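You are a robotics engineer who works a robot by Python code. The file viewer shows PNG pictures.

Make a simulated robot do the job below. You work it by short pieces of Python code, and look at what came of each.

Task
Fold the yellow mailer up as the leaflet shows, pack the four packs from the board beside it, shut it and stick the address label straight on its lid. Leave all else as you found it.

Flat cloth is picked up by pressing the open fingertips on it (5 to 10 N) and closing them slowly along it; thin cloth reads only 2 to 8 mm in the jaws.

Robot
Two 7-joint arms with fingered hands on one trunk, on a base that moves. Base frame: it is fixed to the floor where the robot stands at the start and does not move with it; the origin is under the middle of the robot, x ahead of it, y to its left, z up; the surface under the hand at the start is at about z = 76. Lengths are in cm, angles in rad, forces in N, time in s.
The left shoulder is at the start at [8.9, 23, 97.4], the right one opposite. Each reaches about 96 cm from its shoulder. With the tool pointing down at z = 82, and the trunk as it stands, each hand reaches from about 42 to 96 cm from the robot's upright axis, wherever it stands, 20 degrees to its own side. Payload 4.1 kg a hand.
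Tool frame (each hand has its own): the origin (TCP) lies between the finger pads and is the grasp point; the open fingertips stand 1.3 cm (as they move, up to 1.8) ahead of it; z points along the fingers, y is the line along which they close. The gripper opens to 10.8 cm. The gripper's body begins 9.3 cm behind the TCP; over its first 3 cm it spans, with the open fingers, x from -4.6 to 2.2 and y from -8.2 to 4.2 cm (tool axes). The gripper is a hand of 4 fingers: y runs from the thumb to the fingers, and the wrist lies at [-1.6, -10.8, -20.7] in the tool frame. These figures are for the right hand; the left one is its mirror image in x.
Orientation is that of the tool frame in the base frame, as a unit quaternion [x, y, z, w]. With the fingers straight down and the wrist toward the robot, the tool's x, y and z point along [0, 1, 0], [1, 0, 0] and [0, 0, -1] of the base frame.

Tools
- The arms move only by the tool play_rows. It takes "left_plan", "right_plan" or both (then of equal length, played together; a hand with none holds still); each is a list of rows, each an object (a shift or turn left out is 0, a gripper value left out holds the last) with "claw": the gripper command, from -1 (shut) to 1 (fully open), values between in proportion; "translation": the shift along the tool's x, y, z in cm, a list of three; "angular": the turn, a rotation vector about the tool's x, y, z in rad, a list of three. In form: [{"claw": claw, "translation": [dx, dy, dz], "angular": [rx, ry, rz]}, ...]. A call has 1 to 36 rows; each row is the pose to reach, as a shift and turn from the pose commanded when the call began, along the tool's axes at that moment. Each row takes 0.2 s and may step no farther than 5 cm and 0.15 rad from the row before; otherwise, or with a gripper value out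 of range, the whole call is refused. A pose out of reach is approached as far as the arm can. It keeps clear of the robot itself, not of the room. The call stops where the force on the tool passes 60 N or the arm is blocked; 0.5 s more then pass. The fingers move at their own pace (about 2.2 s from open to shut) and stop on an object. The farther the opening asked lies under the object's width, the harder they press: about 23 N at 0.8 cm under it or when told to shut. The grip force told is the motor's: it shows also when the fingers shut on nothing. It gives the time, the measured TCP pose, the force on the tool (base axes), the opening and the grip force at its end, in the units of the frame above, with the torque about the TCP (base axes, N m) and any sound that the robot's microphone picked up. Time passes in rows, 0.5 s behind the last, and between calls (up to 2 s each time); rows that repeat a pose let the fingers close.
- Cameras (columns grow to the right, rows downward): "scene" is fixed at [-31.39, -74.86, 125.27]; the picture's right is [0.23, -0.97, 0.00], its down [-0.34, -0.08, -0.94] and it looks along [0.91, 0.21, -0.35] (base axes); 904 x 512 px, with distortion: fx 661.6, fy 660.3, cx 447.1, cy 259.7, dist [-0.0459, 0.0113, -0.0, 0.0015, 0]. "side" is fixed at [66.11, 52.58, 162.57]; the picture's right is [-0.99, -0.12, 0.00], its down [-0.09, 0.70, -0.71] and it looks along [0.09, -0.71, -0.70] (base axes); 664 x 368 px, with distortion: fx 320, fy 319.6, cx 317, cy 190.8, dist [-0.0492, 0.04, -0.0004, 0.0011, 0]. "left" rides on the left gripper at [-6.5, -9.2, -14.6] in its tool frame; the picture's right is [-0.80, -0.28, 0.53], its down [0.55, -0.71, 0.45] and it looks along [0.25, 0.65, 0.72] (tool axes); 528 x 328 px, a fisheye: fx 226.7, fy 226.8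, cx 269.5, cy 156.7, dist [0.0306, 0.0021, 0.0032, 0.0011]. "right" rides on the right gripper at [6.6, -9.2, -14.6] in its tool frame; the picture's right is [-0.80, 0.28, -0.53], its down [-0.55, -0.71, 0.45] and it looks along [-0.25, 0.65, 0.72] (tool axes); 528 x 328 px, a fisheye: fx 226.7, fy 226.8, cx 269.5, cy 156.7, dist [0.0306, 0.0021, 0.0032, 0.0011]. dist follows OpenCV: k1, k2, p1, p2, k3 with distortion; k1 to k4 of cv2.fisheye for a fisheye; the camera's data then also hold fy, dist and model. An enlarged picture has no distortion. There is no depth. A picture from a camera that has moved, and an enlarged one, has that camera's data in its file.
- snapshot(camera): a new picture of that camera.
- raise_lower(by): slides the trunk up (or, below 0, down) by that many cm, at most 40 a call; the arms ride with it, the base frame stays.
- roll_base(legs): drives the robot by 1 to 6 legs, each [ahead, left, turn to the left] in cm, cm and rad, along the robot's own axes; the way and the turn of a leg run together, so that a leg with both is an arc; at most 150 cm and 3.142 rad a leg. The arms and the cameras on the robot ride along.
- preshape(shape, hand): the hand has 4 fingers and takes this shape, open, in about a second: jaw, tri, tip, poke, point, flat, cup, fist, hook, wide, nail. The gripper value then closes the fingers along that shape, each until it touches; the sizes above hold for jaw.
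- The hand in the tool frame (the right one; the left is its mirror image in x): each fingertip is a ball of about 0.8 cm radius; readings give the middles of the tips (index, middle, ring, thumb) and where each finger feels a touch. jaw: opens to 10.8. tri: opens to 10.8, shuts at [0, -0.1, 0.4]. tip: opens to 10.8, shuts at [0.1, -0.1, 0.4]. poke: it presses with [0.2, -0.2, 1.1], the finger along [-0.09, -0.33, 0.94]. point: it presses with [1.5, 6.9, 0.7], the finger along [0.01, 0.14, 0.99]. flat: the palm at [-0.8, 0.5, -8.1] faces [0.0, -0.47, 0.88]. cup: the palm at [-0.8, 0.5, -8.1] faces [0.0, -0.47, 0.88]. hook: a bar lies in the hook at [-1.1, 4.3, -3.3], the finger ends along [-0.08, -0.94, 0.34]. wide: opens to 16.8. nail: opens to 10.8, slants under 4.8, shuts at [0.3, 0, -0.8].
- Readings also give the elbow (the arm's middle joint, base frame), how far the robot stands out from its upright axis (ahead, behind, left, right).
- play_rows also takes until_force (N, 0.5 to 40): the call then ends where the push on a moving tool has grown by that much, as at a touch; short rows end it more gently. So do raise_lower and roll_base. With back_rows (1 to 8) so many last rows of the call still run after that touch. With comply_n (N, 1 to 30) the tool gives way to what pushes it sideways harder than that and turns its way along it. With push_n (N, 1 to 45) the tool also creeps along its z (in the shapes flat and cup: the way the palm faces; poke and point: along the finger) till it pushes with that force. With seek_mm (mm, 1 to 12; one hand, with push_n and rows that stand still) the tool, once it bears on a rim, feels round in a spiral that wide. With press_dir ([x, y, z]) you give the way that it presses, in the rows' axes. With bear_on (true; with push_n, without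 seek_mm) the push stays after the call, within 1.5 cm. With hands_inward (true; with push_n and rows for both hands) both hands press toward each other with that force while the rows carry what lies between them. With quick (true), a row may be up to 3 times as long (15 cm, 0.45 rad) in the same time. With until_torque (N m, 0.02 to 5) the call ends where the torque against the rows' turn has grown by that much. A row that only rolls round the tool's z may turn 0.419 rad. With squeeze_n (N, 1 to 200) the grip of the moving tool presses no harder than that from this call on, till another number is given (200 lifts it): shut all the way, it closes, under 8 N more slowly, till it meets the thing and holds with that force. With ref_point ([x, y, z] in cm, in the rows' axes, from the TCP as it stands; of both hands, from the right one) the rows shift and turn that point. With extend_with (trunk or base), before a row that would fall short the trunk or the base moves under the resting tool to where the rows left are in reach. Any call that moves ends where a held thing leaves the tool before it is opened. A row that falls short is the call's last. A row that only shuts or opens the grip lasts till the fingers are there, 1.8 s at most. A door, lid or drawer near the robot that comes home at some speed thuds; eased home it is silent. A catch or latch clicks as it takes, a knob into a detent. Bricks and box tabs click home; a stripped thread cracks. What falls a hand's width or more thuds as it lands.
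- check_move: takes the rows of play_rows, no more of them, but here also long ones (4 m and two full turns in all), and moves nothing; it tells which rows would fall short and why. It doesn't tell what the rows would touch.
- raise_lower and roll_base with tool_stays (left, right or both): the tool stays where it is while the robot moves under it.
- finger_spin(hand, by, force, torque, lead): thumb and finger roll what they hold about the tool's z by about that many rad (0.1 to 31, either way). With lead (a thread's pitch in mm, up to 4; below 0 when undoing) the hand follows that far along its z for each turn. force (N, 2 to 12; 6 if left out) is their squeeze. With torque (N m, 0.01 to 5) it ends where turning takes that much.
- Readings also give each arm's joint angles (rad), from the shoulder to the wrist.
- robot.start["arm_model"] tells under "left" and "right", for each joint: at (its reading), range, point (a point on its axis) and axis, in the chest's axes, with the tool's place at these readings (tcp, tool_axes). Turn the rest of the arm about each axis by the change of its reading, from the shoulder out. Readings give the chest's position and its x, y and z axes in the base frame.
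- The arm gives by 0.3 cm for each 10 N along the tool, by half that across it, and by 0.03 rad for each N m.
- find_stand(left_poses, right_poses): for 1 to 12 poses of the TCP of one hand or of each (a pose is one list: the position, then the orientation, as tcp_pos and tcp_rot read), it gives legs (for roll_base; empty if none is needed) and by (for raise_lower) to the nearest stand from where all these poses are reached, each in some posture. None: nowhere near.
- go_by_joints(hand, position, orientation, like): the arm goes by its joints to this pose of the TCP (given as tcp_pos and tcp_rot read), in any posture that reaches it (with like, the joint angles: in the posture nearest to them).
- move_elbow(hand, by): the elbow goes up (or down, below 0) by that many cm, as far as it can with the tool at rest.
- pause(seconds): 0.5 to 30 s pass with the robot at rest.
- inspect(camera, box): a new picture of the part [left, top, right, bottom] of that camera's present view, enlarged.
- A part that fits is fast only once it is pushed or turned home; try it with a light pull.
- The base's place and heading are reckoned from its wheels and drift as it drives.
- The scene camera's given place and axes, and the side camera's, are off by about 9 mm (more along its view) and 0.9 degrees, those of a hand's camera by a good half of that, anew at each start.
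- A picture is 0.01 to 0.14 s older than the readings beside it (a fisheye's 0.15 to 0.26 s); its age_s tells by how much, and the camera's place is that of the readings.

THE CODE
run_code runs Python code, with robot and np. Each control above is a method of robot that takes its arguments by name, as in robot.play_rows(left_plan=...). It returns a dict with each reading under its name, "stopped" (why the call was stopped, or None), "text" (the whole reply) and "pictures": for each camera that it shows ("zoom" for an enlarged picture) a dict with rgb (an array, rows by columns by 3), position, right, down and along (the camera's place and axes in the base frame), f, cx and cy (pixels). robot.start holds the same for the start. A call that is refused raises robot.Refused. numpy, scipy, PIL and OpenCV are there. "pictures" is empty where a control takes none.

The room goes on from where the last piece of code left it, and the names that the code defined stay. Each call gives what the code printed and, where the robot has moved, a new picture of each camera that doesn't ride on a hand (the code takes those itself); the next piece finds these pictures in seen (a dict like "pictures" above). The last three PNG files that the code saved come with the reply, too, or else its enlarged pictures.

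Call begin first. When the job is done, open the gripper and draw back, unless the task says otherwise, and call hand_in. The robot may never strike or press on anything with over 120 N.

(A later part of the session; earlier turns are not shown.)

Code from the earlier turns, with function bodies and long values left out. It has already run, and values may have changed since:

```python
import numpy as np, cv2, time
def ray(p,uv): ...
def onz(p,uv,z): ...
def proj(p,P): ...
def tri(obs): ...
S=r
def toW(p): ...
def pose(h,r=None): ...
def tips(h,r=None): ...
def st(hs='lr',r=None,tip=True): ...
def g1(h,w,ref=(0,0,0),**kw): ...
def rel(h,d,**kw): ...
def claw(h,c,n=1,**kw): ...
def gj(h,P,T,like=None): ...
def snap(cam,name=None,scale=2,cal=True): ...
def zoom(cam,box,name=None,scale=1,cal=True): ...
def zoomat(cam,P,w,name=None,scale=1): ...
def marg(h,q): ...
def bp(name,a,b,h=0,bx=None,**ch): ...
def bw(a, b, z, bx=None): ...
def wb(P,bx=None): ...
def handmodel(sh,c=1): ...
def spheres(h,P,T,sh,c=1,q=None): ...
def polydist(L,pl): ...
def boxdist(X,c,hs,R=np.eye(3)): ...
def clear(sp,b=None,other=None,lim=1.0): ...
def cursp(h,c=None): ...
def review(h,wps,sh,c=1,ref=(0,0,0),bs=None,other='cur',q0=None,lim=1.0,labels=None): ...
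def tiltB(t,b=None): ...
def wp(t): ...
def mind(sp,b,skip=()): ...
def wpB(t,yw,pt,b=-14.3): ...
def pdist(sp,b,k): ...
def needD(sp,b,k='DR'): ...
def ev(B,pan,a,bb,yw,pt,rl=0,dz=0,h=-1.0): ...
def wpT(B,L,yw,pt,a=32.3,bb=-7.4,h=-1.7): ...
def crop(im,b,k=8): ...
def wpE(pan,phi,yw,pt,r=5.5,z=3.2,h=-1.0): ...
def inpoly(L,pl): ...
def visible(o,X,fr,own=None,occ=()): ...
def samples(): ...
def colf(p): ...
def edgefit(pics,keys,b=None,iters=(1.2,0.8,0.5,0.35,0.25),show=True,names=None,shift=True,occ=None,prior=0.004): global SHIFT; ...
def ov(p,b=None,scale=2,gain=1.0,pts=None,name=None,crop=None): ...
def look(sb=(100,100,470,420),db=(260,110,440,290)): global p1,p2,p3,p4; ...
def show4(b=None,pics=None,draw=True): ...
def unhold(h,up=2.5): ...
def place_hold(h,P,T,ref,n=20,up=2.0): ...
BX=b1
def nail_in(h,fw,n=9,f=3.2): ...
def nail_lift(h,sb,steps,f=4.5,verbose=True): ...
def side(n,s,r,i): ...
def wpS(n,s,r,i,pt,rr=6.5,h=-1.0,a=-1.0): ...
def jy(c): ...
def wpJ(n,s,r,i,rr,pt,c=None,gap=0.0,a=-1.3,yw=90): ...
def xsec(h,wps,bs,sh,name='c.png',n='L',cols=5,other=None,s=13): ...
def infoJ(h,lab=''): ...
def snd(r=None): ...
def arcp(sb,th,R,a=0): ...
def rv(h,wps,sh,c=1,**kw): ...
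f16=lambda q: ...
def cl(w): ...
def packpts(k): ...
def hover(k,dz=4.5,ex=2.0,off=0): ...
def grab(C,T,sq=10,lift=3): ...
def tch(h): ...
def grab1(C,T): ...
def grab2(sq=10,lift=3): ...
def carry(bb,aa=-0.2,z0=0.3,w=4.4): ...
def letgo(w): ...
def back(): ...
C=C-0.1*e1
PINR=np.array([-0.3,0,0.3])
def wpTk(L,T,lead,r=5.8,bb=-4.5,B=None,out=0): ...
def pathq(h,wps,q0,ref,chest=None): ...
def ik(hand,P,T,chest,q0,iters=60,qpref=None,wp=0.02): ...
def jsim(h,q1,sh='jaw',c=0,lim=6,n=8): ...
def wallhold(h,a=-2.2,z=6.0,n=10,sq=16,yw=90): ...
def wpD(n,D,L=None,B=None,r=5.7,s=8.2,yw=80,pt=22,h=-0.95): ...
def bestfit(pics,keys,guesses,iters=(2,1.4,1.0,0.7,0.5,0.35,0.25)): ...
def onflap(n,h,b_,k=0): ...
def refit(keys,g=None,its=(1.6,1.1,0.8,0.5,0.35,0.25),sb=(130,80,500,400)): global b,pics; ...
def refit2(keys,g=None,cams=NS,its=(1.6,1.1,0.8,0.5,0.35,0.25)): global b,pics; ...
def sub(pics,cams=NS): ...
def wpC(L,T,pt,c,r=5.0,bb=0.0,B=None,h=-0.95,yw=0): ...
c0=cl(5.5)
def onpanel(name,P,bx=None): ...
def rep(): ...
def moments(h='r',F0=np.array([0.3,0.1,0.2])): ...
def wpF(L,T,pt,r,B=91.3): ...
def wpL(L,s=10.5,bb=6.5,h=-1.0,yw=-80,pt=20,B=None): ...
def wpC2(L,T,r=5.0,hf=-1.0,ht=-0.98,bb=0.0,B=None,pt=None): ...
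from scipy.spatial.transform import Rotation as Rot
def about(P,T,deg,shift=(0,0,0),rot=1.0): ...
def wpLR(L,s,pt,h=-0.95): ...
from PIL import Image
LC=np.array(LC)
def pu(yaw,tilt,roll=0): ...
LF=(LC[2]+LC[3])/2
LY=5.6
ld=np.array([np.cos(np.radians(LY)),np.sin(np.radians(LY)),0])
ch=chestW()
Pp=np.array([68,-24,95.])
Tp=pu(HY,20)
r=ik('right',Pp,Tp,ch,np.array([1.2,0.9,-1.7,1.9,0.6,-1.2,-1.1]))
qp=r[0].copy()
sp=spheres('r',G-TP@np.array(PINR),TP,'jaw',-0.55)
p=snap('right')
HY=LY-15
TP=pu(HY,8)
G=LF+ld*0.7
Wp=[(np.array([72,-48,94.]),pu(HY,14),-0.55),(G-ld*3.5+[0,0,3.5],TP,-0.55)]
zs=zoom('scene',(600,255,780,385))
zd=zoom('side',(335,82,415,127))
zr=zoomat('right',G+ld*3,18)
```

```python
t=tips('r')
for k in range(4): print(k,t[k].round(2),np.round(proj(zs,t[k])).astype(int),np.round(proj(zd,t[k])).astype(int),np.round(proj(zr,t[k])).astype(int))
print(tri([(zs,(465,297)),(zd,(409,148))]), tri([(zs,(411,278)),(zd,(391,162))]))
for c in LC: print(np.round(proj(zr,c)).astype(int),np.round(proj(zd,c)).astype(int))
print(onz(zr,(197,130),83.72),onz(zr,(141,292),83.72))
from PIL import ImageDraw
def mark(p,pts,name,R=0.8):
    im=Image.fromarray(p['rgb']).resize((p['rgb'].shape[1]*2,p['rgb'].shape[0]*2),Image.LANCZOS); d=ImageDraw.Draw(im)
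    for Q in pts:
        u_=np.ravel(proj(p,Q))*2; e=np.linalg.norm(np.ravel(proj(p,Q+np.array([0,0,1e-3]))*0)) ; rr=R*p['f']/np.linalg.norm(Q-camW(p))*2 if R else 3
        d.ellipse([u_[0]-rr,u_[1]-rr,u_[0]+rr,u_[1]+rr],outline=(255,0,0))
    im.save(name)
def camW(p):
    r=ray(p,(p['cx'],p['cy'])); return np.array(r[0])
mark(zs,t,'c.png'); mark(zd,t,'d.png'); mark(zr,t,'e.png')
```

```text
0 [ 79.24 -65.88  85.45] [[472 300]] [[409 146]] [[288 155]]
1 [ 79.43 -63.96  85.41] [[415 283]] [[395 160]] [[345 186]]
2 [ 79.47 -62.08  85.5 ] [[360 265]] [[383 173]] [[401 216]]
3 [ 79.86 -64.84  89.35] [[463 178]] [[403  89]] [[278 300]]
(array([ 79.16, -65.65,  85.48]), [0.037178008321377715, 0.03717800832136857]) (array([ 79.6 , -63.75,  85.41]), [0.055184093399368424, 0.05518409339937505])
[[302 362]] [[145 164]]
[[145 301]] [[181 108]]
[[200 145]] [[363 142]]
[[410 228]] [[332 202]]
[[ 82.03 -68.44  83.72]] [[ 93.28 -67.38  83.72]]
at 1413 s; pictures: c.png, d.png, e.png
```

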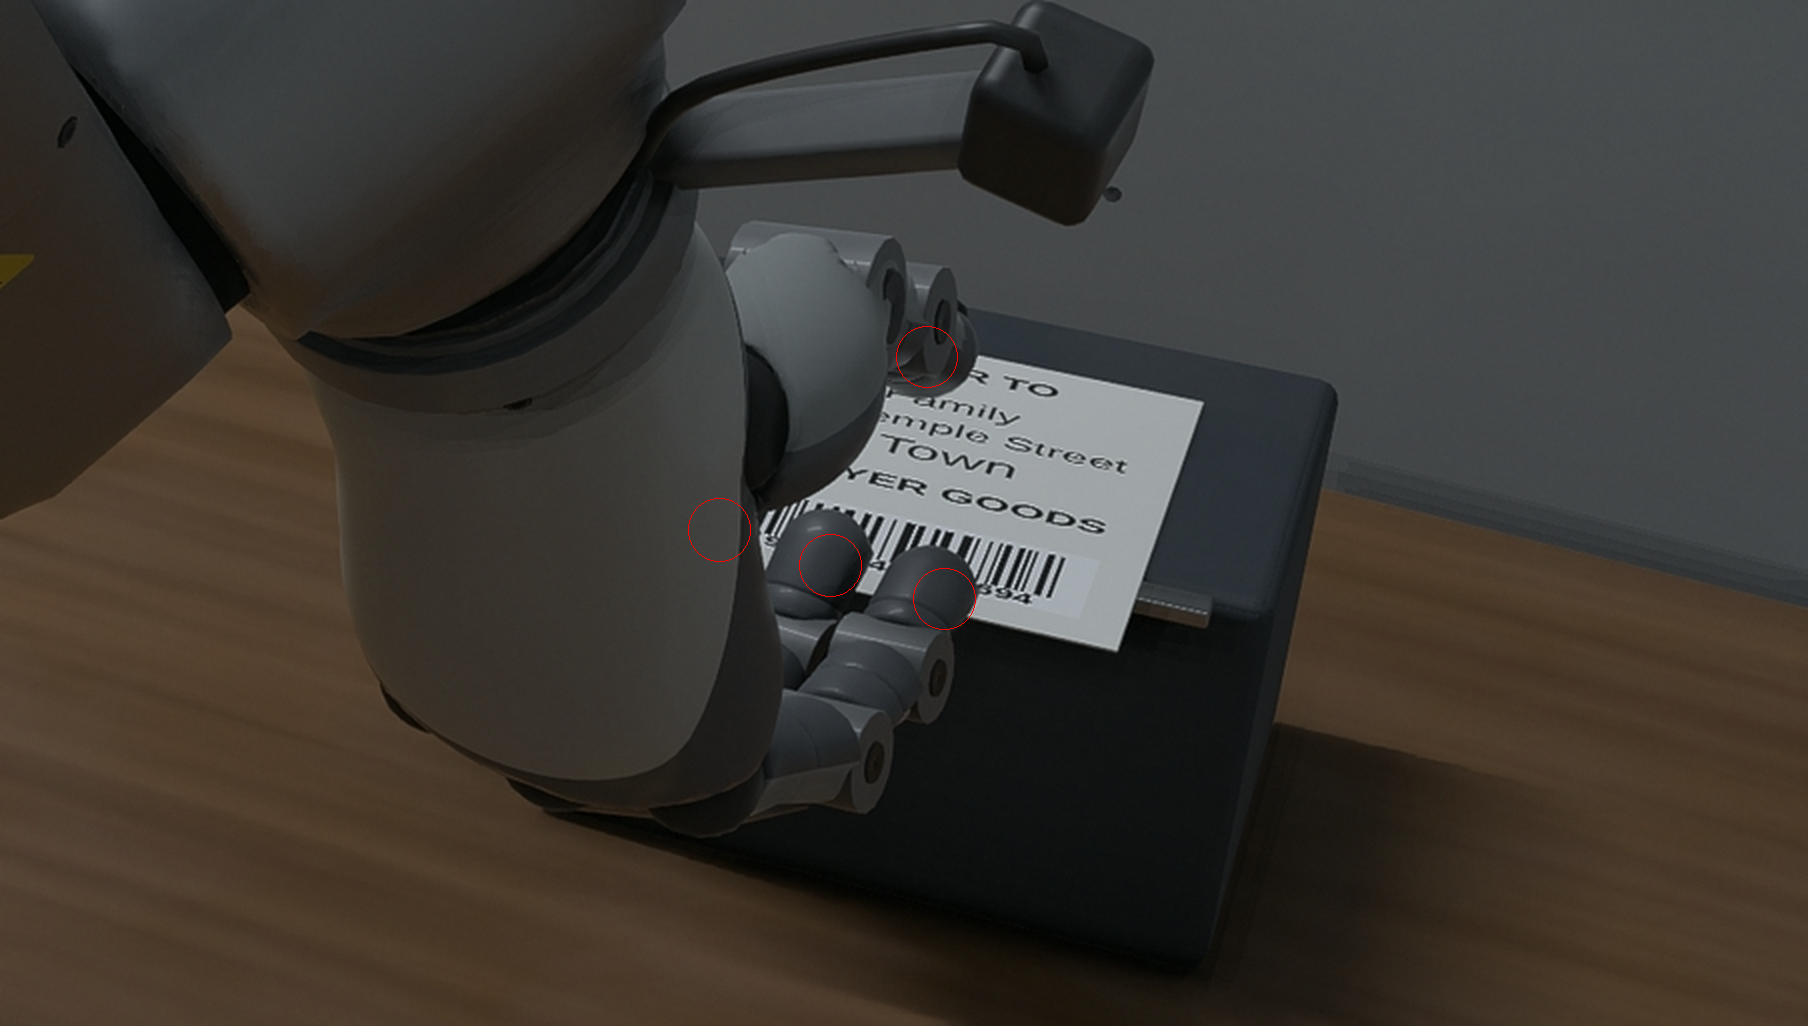

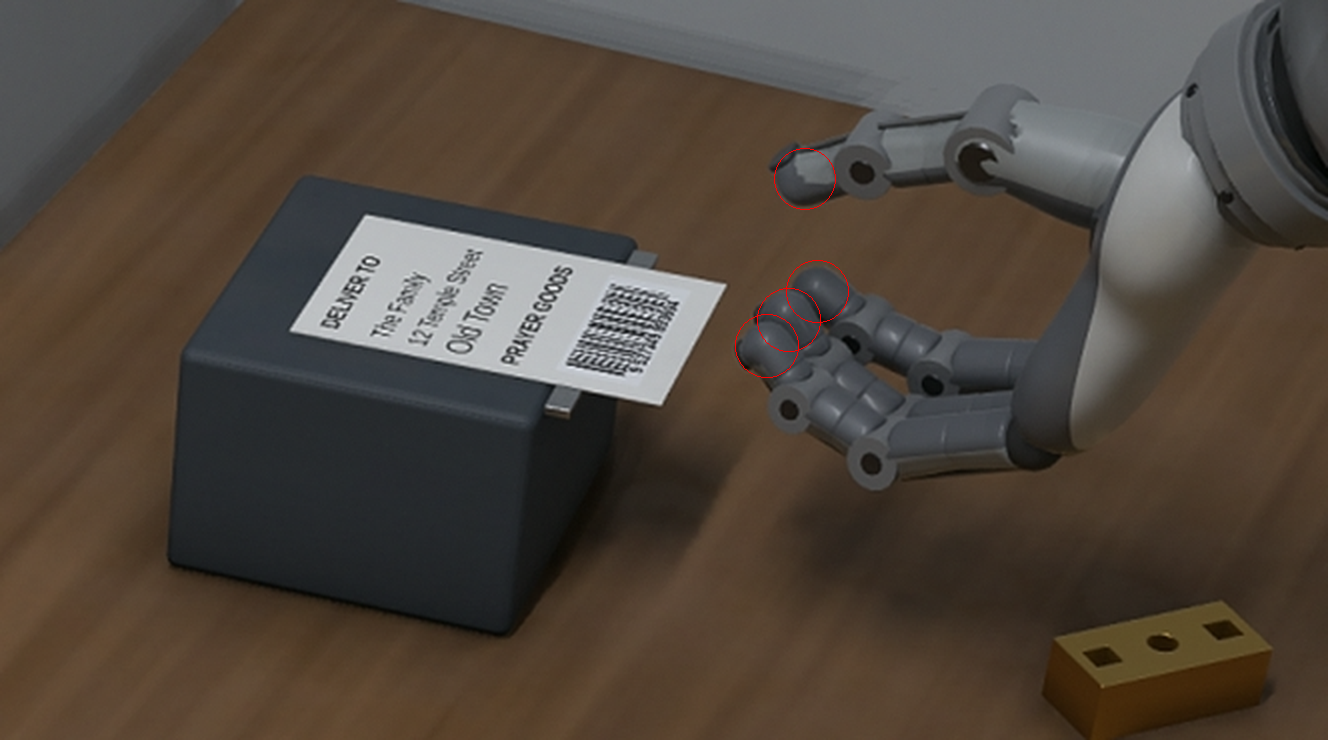

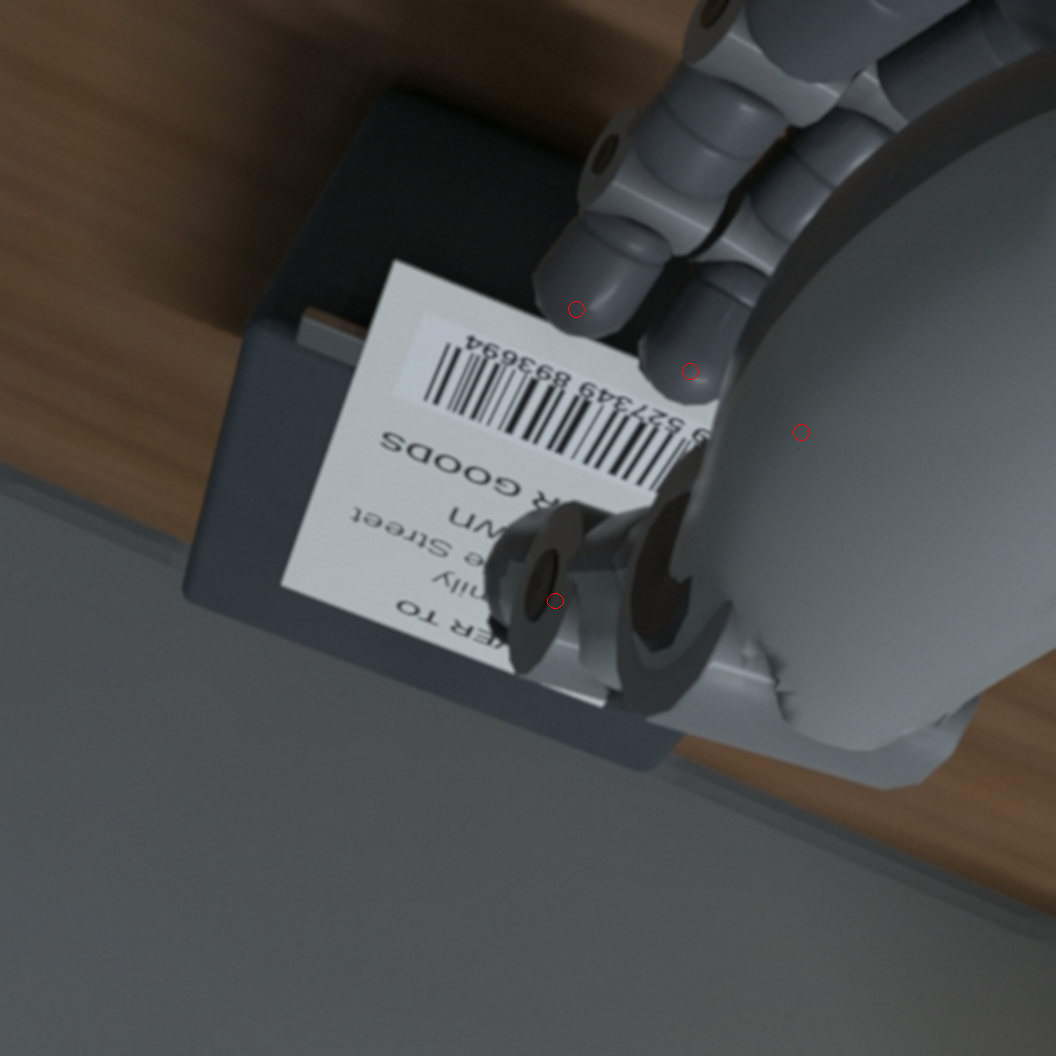

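```python
G=LF+ld*0.7+[0,-0.15,0.1]; PR=np.array([0.0,0,0.3])
Wp=[(G-ld*2.7+[0,0,1.5],TP,-0.6),(G-ld*2.6,TP,-0.6),(G-ld*1.0,TP,-0.6),(G,TP,-0.6)]
assert rv('r',Wp,'jaw',-0.6,ref=PR,lim=3)
g1('r',Wp[:2],PR,dp=0.8,hold=1,until_force=3); print(S['stopped']); assert not S['stopped']
g1('r',Wp[2:],PR,dp=0.4,hold=2,until_force=2); print(S['stopped']); st()
print([(round(float((t_-LF)@ld),2),round(float(t_[2]-LF[2]),2)) for t_ in tips('r')])
zs=zoom('scene',(630,275,760,375)); zd=zoom('side',(340,88,405,125)); zr=zoomat('right',G+ld*2,14)
Image.fromarray(zs['rgb']).save('c.png'); Image.fromarray(zd['rgb']).save('d.png'); Image.fromarray(zr['rgb']).save('e.png')
```

```text
0 ok m0.87 j3 q6 -0.1 ez115 block:mid1 2.8,idx1 3.0
1 ok m0.86 j3 q6 -0.1 ez114 table:mid2 2.6,mid1 2.6 | block:mid1 1.5,idx1 1.6
2 ok m0.73 j3 q6 -0.1 ez114 table:mid2 2.6,mid1 2.6 | block:idx1 2.1,palm 2.2 | disp:mid3 1.6,ring3 1.7
3 ok m0.62 j3 q6 -0.0 ez115 table:mid2 2.6,mid1 2.6 | block:palm 2.6,idx1 2.7 | disp:mid3 0.6,ring3 0.7
None
None
l P [55.05 26.62 92.86] ypr [-61.3  10.4   0.2] F [-1.8 -0.4  0.9] w 10.35 gf 0.0 point q [ 0.94  1.51 -1.23  2.22  1.62 -0.43 -0.27] elb [ 23.  59. 124.]
   tips [[56.96, 20.01, 94.04], [55.2, 28.78, 98.74], [56.39, 29.83, 99.36], [55.52, 23.53, 96.45]]
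r P [ 82.48 -64.31  83.74] ypr [170.5 -81.8  -0.2] F [ 0.  -0.1  0. ] w 2.42 gf 0.1 jaw q [ 1.06  1.08 -1.84  0.96  0.99 -0.08 -2.04] elb [ 35. -52. 115.]
   tips [[82.47, -65.21, 81.82], [82.77, -63.33, 81.79], [82.66, -61.45, 81.94], [83.09, -64.29, 85.63]]
   >> None ['left_mean force: [-0.33, 0.08, 0.03]', 'right_mean force: [-0.27, -0.23, 0.03]']
[(0.13, -1.91), (0.61, -1.94), (0.69, -1.78), (0.84, 1.91)]
at 1418 s; pictures: scene, side, c.png, d.png, e.png
```

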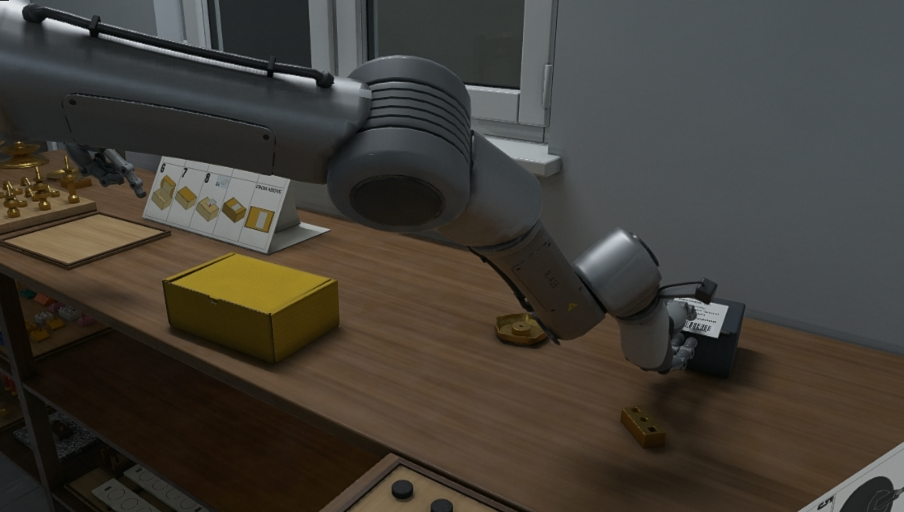

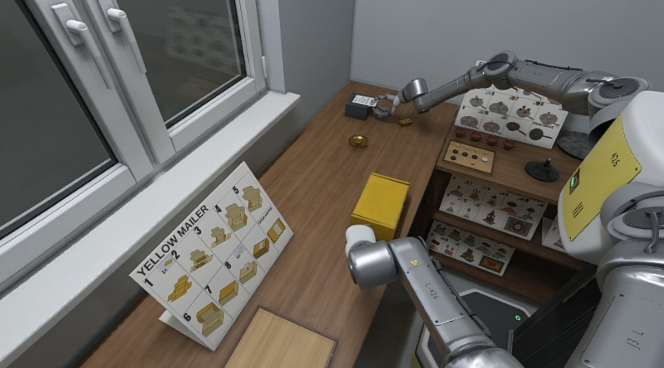

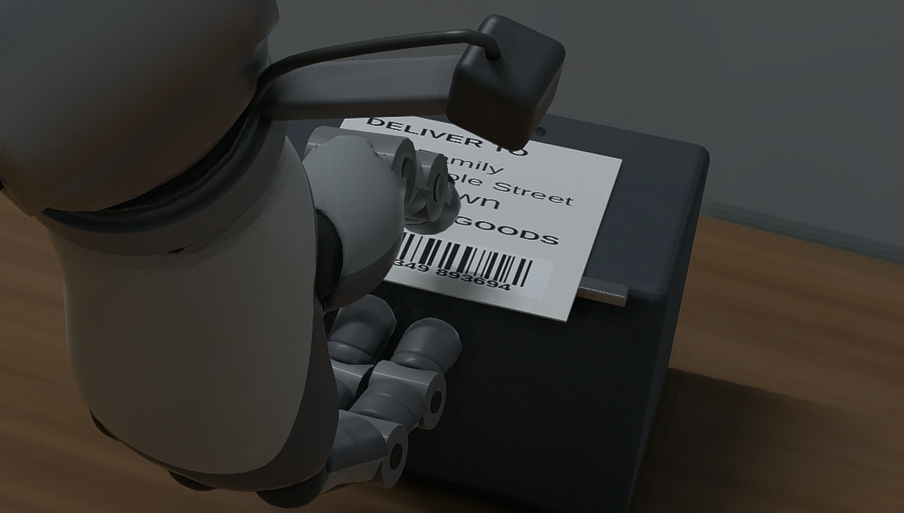

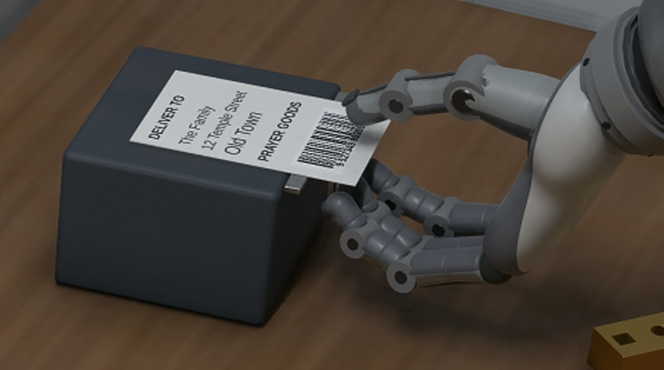

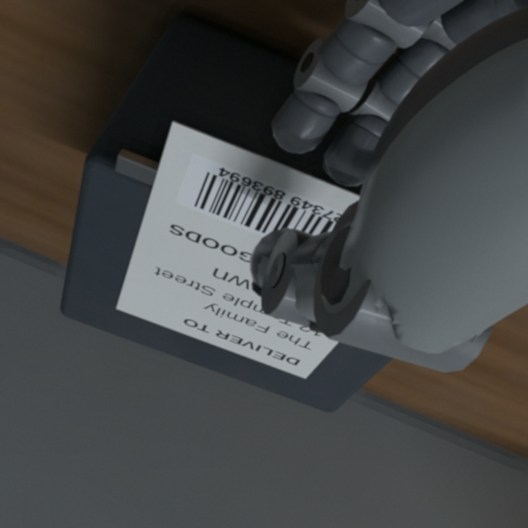

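```python
g1('r',[(G+ld*0.32+[0,0,0.08],TP,-0.6)],PR,dp=0.2,hold=2,until_force=2); print(S['stopped'])
print([(round(float((t_-LF)@ld),2),round(float(t_[2]-LF[2]),2)) for t_ in tips('r')])
claw('r',-1,8,squeeze_n=10); infoJ('r'); print(S['right_fingertips'],S.get('right_touch')); snd()
print([(round(float((t_-LF)@ld),2),round(float(t_[2]-LF[2]),2)) for t_ in tips('r')])
zs=zoom('scene',(630,275,760,375)); zd=zoom('side',(340,88,405,125)); zr=zoomat('right',G+ld*2,14)
Image.fromarray(zs['rgb']).save('c.png'); Image.fromarray(zd['rgb']).save('d.png'); Image.fromarray(zr['rgb']).save('e.png')
```

```text
None
[(0.74, -1.61), (1.22, -1.65), (1.29, -1.51), (1.43, 2.2)]
 mid [ 20.41 -61.43   7.47] th [ 20.15 -62.4    8.69] w 0.0 gf 9.7 F [-0.1 -0.1 -0. ] oth [-0.1  0.1  0. ] touch xxxx [] 
[[0.9, 0.38, 0.41], [-0.97, 0.41, 0.42], [-2.78, 0.61, -0.06], [0.04, -0.79, 0.23]] [[0.9, -0.11, 0.3], [-0.92, -0.22, 0.39], [-3.1, 0.36, 0.81], [0.12, -0.21, 0.31]]
[(0.92, -0.13), (1.41, -0.17), (1.39, -0.31), (1.13, 1.05)]
at 1423 s; pictures: scene, side, c.png, d.png, e.png
```

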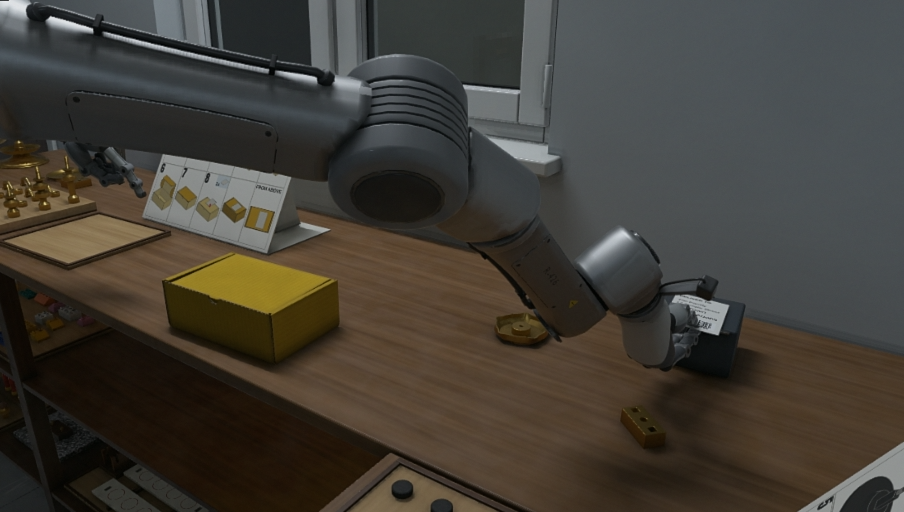

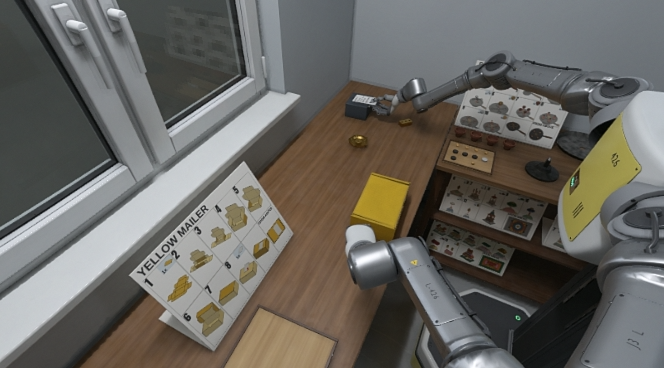

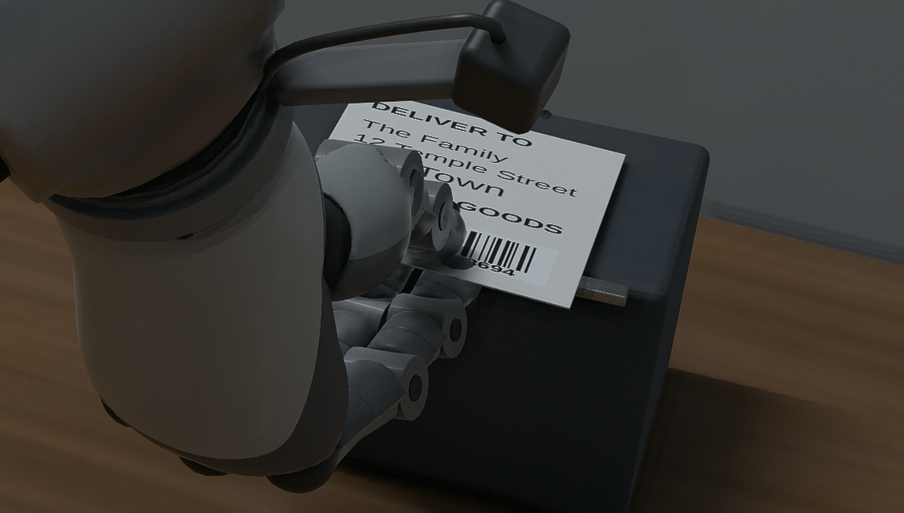

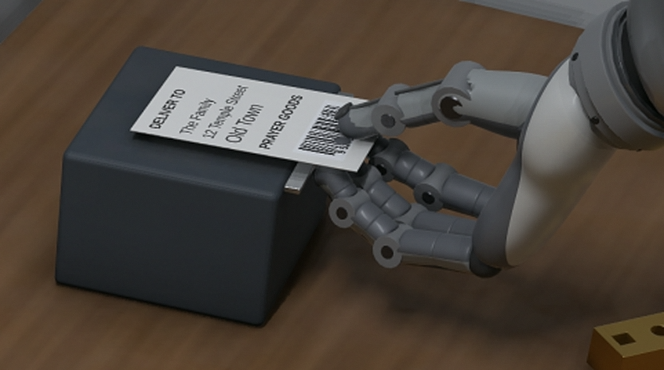

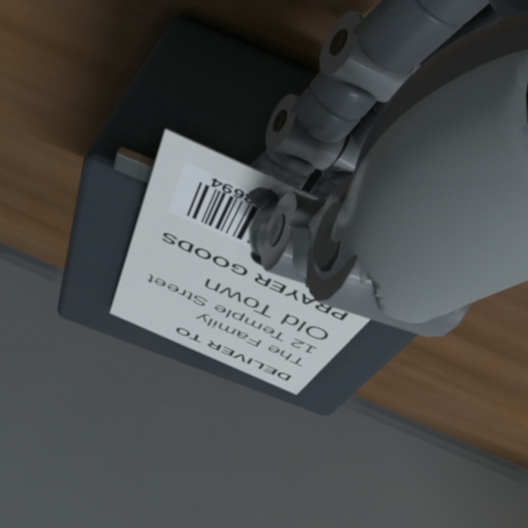

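```python
P,T=pose('r')
g1('r',[(P-ld*0.4+[0,0,0.5],T,-1),(P-ld*1.2+[0,0,2.5],T,-1),(P-ld*2+[0,0,6],T,-1)],dp=0.6,hold=3,until_force=5); print(S['stopped']); infoJ('r'); print(S['right_fingertips'],S.get('right_touch')); snd()
P,T=pose('r'); Cc=P+ld*5
zs=zoomat('scene',Cc,20); zd=zoomat('side',Cc,22); zr=zoomat('right',Cc,16)
Image.fromarray(zs['rgb']).save('c.png'); Image.fromarray(zd['rgb']).save('d.png'); Image.fromarray(zr['rgb']).save('e.png')
```

```text
None
 mid [ 18.31 -61.48  13.83] th [ 18.13 -62.59  14.94] w 0.0 gf 10.1 F [ 0.1 -0.   0.1] oth [ 0.3  0.2 -0.1] touch xx-x [] 
[[0.9, 0.38, 0.41], [-0.96, 0.26, 0.38], [-2.8, 0.41, -0.08], [0.17, -0.85, 0.32]] [[0.87, -0.1, 0.36], [-0.93, -0.24, 0.45], None, [0.17, -0.25, 0.27]]
at 1427 s; pictures: scene, side, c.png, d.png, e.png
```

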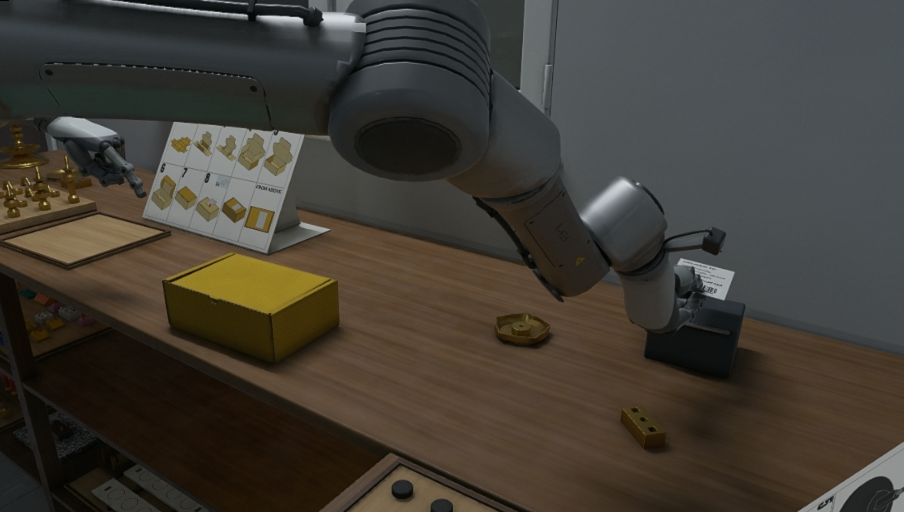

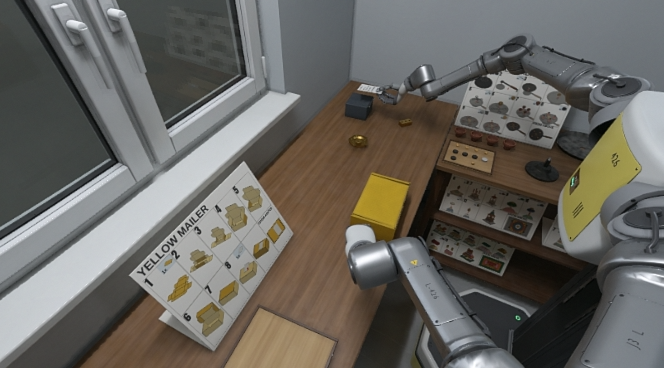

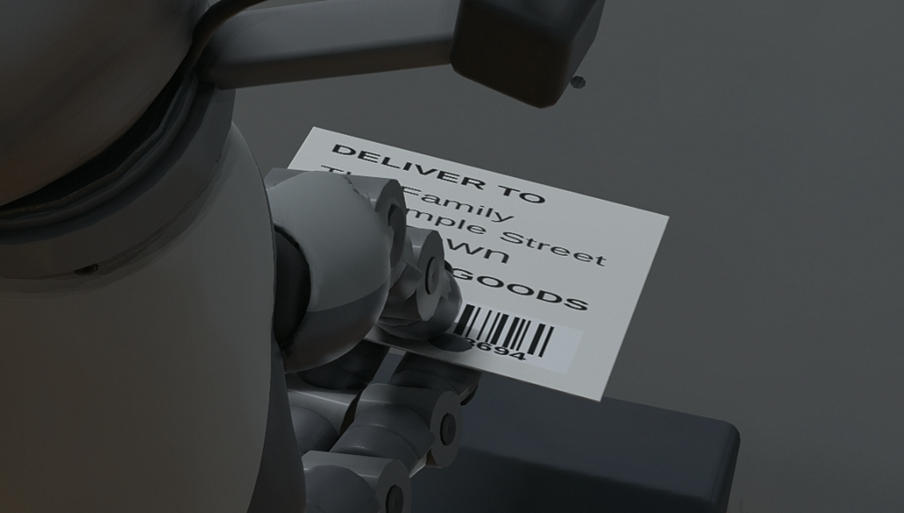

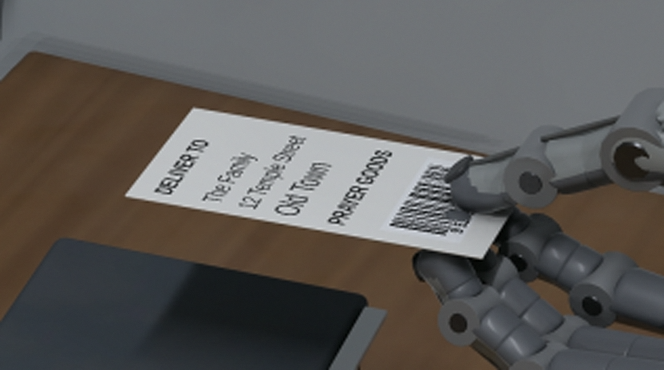

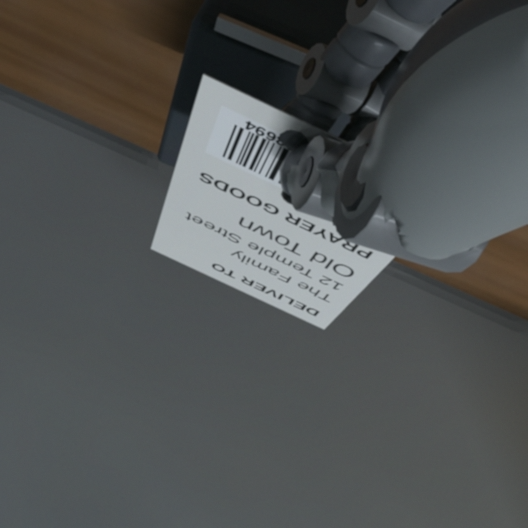

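```python
from scipy.optimize import least_squares
LL,LW=11.42,7.54
CN={'BL':(1,1),'BR':(1,-1),'FR':(-1,-1),'FL':(-1,1)}
def lcorner(C,R,n): return C+R@np.array([CN[n][0]*LL/2,CN[n][1]*LW/2,0])
def lfit(obs,C0,R0):
    def res(x):
        R=Rot.from_rotvec(x[3:]).as_matrix()@R0; o=[]
        for p,n,uv in obs:
            Q=lcorner(x[:3],R,n); O,d=ray(p,uv); d=np.ravel(d); d=d/np.linalg.norm(d); v=Q-np.ravel(O); o+=list(v-(v@d)*d)
        return np.array(o)
    s=least_squares(res,np.r_[C0,0,0,0]); R=Rot.from_rotvec(s.x[3:]).as_matrix()@R0
    return s.x[:3],R,np.abs(s.fun).max()
def ypr(R): return np.round(Rot.from_matrix(R).as_euler('ZYX',degrees=True),2)
P,T=pose('r')
o1=[(zs,'BL',(314,127)),(zs,'BR',(670,216)),(zs,'FR',(601,401)),(zd,'BL',(125,196)),(zd,'BR',(193,108)),(zd,'FL',(483,259))]
o2=[(zr,'FR',(203,74)),(zr,'BR',(151,248)),(zr,'BL',(324,329))]
R0=Rot.from_euler('Z',5,degrees=True).as_matrix()
for o in (o1,o2):
    C,R,e=lfit(o,P+ld*5,R0); print(C.round(2),ypr(R),'err',round(e,3),'| in tool',(T.T@(C-P)).round(2),(T.T@R).round(3).tolist())
C,R,e=lfit(o1,P+ld*5,R0); Ct=T.T@(C-P); Rt=T.T@R
print('tips in label frame',[(R.T@(t_-C)).round(2) for t_ in tips('r')])
```

```text
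Traceback (most recent call last):
  File "code206", line 19, in <module>
    C,R,e=lfit(o,P+ld*5,R0); print(C.round(2),ypr(R),'err',round(e,3),'| in tool',(T.T@(C-P)).round(2),(T.T@R).round(3).tolist())
          ~~~~^^^^^^^^^^^^^
  File "code206", line 11, in lfit
    s=least_squares(res,np.r_[C0,0,0,0]); R=Rot.from_rotvec(s.x[3:]).as_matrix()@R0
  File "code206", line 9, in res
    Q=lcorner(x[:3],R,n); O,d=ray(p,uv); d=np.ravel(d); d=d/np.linalg.norm(d); v=Q-np.ravel(O); o+=list(v-(v@d)*d)
                          ^^^
ValueError: not enough values to unpack (expected 2, got 1)
at 1427 s; pictures: none, as the robot has not moved
```

```python
print(zs['position'], toW(np.array(zs['position'])), proj(zs,np.array(zs['position'])+100*np.ravel(ray(zs,(300,200)))))
def camW(p):
    for O in (np.array(p['position'],float),toW(np.array(p['position'],float))):
        if np.abs(np.ravel(proj(p,O+30*np.ravel(ray(p,(300,200)))))-[300,200]).max()<0.5: return O
    raise ValueError
def lfit(obs,C0,R0):
    rays=[(n,camW(p),np.ravel(ray(p,uv))/np.linalg.norm(ray(p,uv))) for p,n,uv in obs]
    def res(x):
        R=Rot.from_rotvec(x[3:]).as_matrix()@R0; o=[]
        for n,O,d in rays:
            v=lcorner(x[:3],R,n)-O; o+=list(v-(v@d)*d)
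        return np.array(o)
    s=least_squares(res,np.r_[C0,0,0,0]); R=Rot.from_rotvec(s.x[3:]).as_matrix()@R0
    return s.x[:3],R,np.abs(s.fun).max()
for o in (o1,o2):
    C,R,e=lfit(o,P+ld*5,R0); print(C.round(2),ypr(R),'err',round(e,3),'| in tool',(T.T@(C-P)).round(2),(T.T@R).round(3).tolist())
C,R,e=lfit(o1,P+ld*5,R0); Ct=T.T@(C-P); Rt=T.T@R
print('tips in label frame',[(R.T@(t_-C)).round(2) for t_ in tips('r')])
```

```text
[ -2.04 -81.34 124.95] [ 26.59 -76.9  124.95] [[300.32 200.  ]]
[ 85.99 -64.09  90.24] [5.37 0.89 3.98] err 0.027 | in tool [-1.34 -0.69  4.78] [[-0.254, -0.965, 0.068], [-0.117, -0.039, -0.992], [0.96, -0.26, -0.103]]
[ 85.63 -64.47  90.12] [5.28 1.07 4.26] err 0.0 | in tool [-0.92 -0.52  4.51] [[-0.253, -0.965, 0.071], [-0.114, -0.044, -0.992], [0.961, -0.259, -0.099]]
tips in label frame [array([-4.89, -1.07, -0.45]), array([-4.43,  0.74, -0.46]), array([-4.43,  2.63, -0.68]), array([-4.65, -0.29,  0.73])]
at 1427 s; pictures: none, as the robot has not moved
```

```python
zl=zoom('scene',(225,185,295,250)); Image.fromarray(zl['rgb']).save('c.png')
def wpLab(th,gap,da=0,db=0,dyaw=0,droll=0):
    Rb=Rot.from_euler('Z',BX['yaw']+dyaw,degrees=True).as_matrix()
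    R=Rb@Rot.from_euler('YX',[th,droll],degrees=True).as_matrix()
    Fe=bw(0.1+LL/2+da,-2.0+db,8.08+gap); C=Fe-R@np.array([LL/2,0,0])
    T=R@Rt.T; return (C-T@Ct,T,-1)
print(wb(bp('L',14.92+1.3,0,-0.15)),wb(bp('L',28.74,0,-0.15)))
P,T=pose('r')
Wp=[(np.array([73,-50,94.]),pu(HY,12),-1),(np.array([62,-24,95.]),pu(HY,18),-1),wpLab(18,5),wpLab(18,2.5),wpLab(18,0),wpLab(20,0),wpLab(16,0)]
rv('r',Wp,'jaw',-1,lim=2)
print(wb(Wp[4][0]))
```

```text
[5.72 0.   8.08] [-6.79  0.    7.89]
0 ok m0.68 j4 q6 -0.7 ez122 
1 ok m0.17 j4 q6 -1.4 ez117 
2 ok m0.21 j4 q6 -1.6 ez122 
3 ok m0.24 j4 q6 -1.6 ez121 
4 ok m0.28 j4 q6 -1.5 ez120 F:mid2 0.8,ring2 0.8 | L:mid2 0.8,mid3 0.9 | T:mid2 0.9,ring2 1.1
5 ok m0.28 j4 q6 -1.5 ez121 F:mid2 1.2,ring2 1.3 | L:mid2 1.3,mid3 1.3 | T:mid2 1.4,mid3 1.5
6 ok m0.28 j4 q6 -1.5 ez119 F:mid2 0.3,ring2 0.4 | L:mid2 0.4,mid3 0.5 | T:mid2 0.5,mid3 0.6
[-4.42 -2.08 11.3 ]
at 1427 s; pictures: c.png
```

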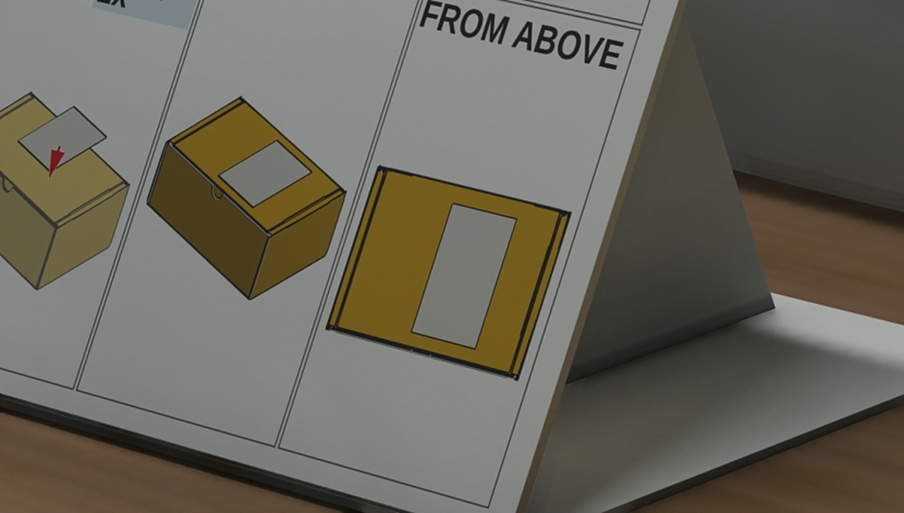

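```python
import cv2
Hh=cv2.getPerspectiveTransform(np.float32([(379,166),(571,211),(518,380),(326,328)]),np.float32([(7.27,11.48),(7.27,-11.48),(-7.27,-11.48),(-7.27,11.48)]))
q4=cv2.perspectiveTransform(np.float32([[(453,203),(517,219),(476,349),(411,332)]]),Hh)[0]; print(q4.round(2),q4.mean(0))
Wp=[(np.array([74,-50,94.]),pu(HY,12),-1),(np.array([65,-24,94.]),pu(HY,19),-1),wpLab(18,5),wpLab(18,2.5)]
assert rv('r',Wp,'jaw',-1,lim=2)
g1('r',Wp,dp=2.0,hold=3); infoJ('r'); print(S['right_fingertips'],S.get('right_touch'))
zs=zoomat('scene',bw(0,0,8),32); zd=zoomat('side',bw(0,0,8),36); pr=snap('right')
Image.fromarray(zs['rgb']).save('c.png'); Image.fromarray(zd['rgb']).save('d.png'); Image.fromarray(pr['rgb']).resize((1056,656),Image.LANCZOS).save('e.png')
```

```text
[[ 5.64  1.71]
 [ 5.58 -5.92]
 [-5.71 -5.94]
 [-5.74  1.77]] [-0.06 -2.09]
0 ok m0.72 j4 q6 -0.7 ez121 
1 ok m0.27 j4 q6 -1.4 ez116 
2 ok m0.21 j4 q6 -1.6 ez122 
3 ok m0.24 j4 q6 -1.6 ez121 
 mid [-3.83 -1.26 13.21] th [-3.84 -2.19 14.4 ] w 0.0 gf 9.4 F [ 0.  -0.2  0.1] oth [ 0.1 -0.1 -0. ] touch xx-x [] 
[[0.76, 0.43, 0.32], [-0.96, 0.26, 0.38], [-2.8, 0.41, -0.08], [0.1, -0.79, 0.15]] [[0.88, -0.11, 0.47], [-1.0, -0.3, 0.22], None, [0.14, -0.17, 0.32]]
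at 1437 s; pictures: scene, side, c.png, d.png, e.png
```

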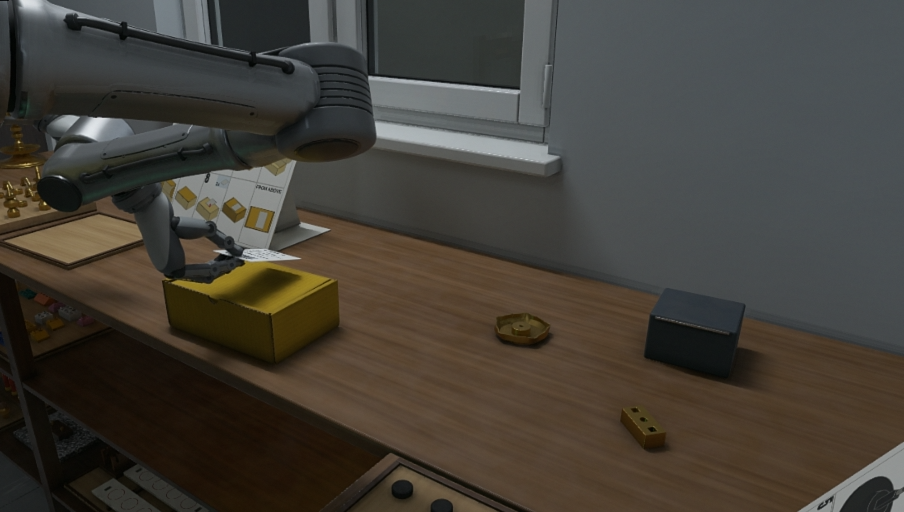

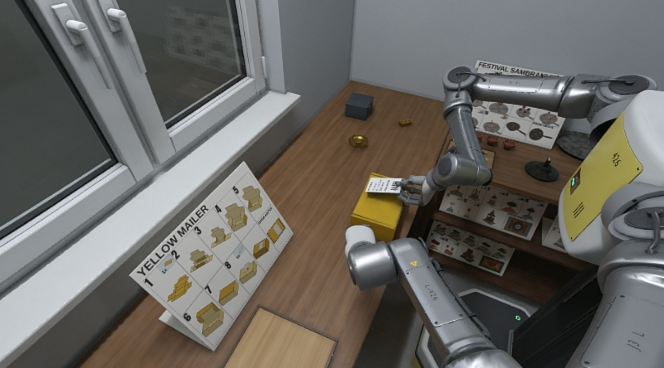

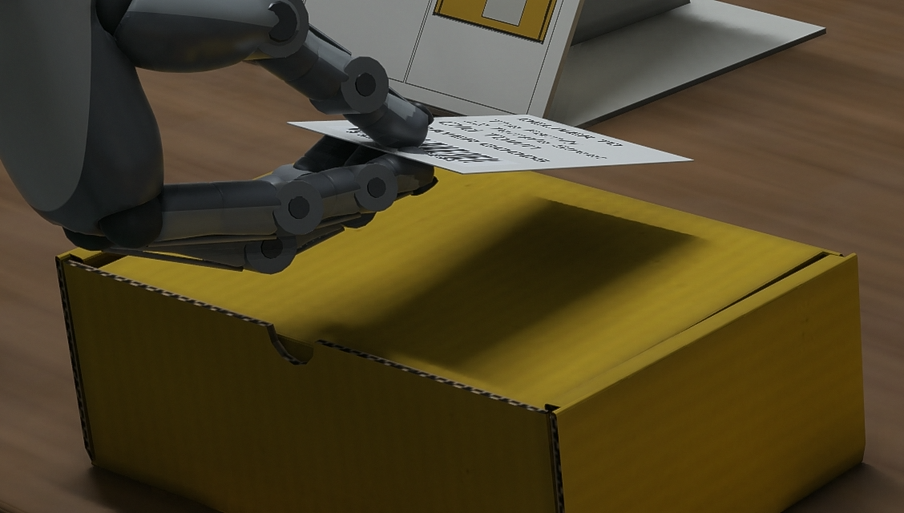

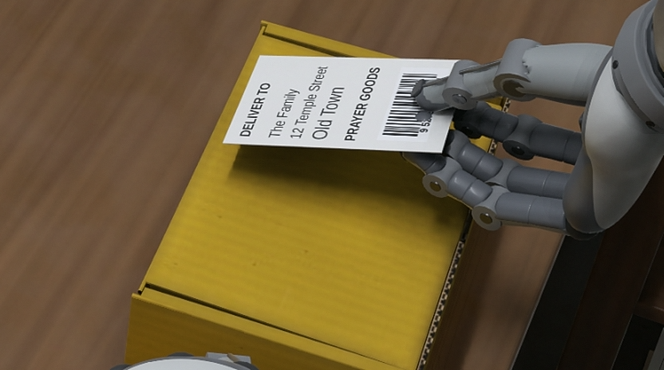

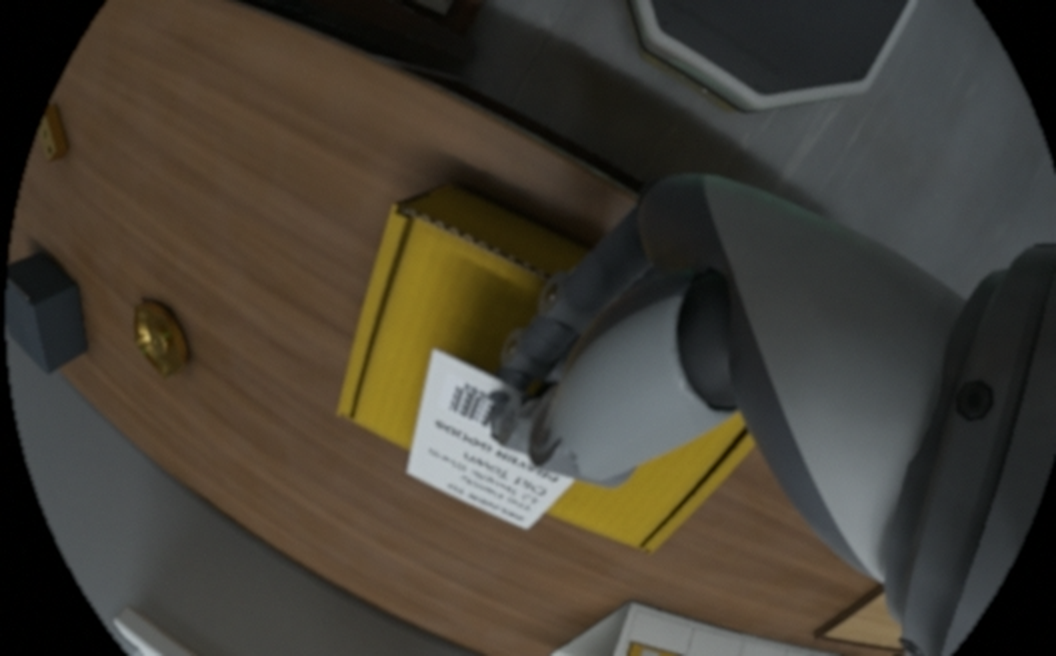

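```python
P,T=pose('r')
o1=[(zs,'FL',(288,123)),(zs,'FR',(461,173.5)),(zs,'BR',(693,160)),(zd,'BL',(223,143)),(zd,'BR',(259,55)),(zd,'FL',(441,152))]
C,R,e=lfit(o1,P+T@Ct,T@Rt); print('label',C.round(2),ypr(R),e,'predicted',(P+T@Ct).round(2),ypr(T@Rt))
Ct2=T.T@(C-P); Rt2=T.T@R
# box top corners, same pictures
def bfit(obs):
    rays=[(np.array(n),camW(p),np.ravel(ray(p,uv))/np.linalg.norm(ray(p,uv))) for p,n,uv in obs]
    def res(x):
        Rz=Rot.from_euler('Z',x[3],degrees=True).as_matrix(); o=[]
        for n,O,d in rays:
            v=x[:3]+Rz@(n*[x[4],x[5],1])-O; o+=list(v-(v@d)*d)
        return np.array(o)
    s=least_squares(res,[58.6,-3.8,84.2,4,7.1,11.45]); return s.x,np.abs(s.fun).max()
print('box',bfit([(zs,(-1,1,0),(56,257)),(zs,(-1,-1,0),(561,411)),(zs,(1,-1,0),(858,254)),(zd,(1,-1,0),(263,20)),(zd,(1,1,0),(131,294))]))
b=edgefit([zs,zd],['u','v','yaw','z'],dict(BX),iters=(0.5,0.35,0.25,0.2),shift=False)
print({k:round(BX[k],2) for k in ('u','v','yaw','z')})
for n in CN: print(n,wb(lcorner(C,R,n),b).round(2))
```

```text
label [59.14 -5.88 88.52] [ 6.46 17.12  1.2 ] 0.09348928025482905 predicted [59.31 -5.76 88.38] [ 4.4  17.61  0.11]
box (array([58.64, -3.97, 84.14,  4.29,  7.17, 11.51]), np.float64(0.10095051709799208))
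{'u': 58.52, 'v': -3.92, 'yaw': 4.38, 'z': 76.33} n 414 med 0.030 cam shifts {'scene': [0.0, 0.0, 0.0], 'side': [0.0, 0.0, 0.0]}
{'u': 58.63, 'v': -3.81, 'yaw': 4.3, 'z': 76.23}
BL [ 5.81  1.96 10.84]
BR [ 6.04 -5.57 10.69]
FR [-4.87 -5.97 14.05]
FL [-5.1   1.57 14.2 ]
at 1437 s; pictures: none, as the robot has not moved
```

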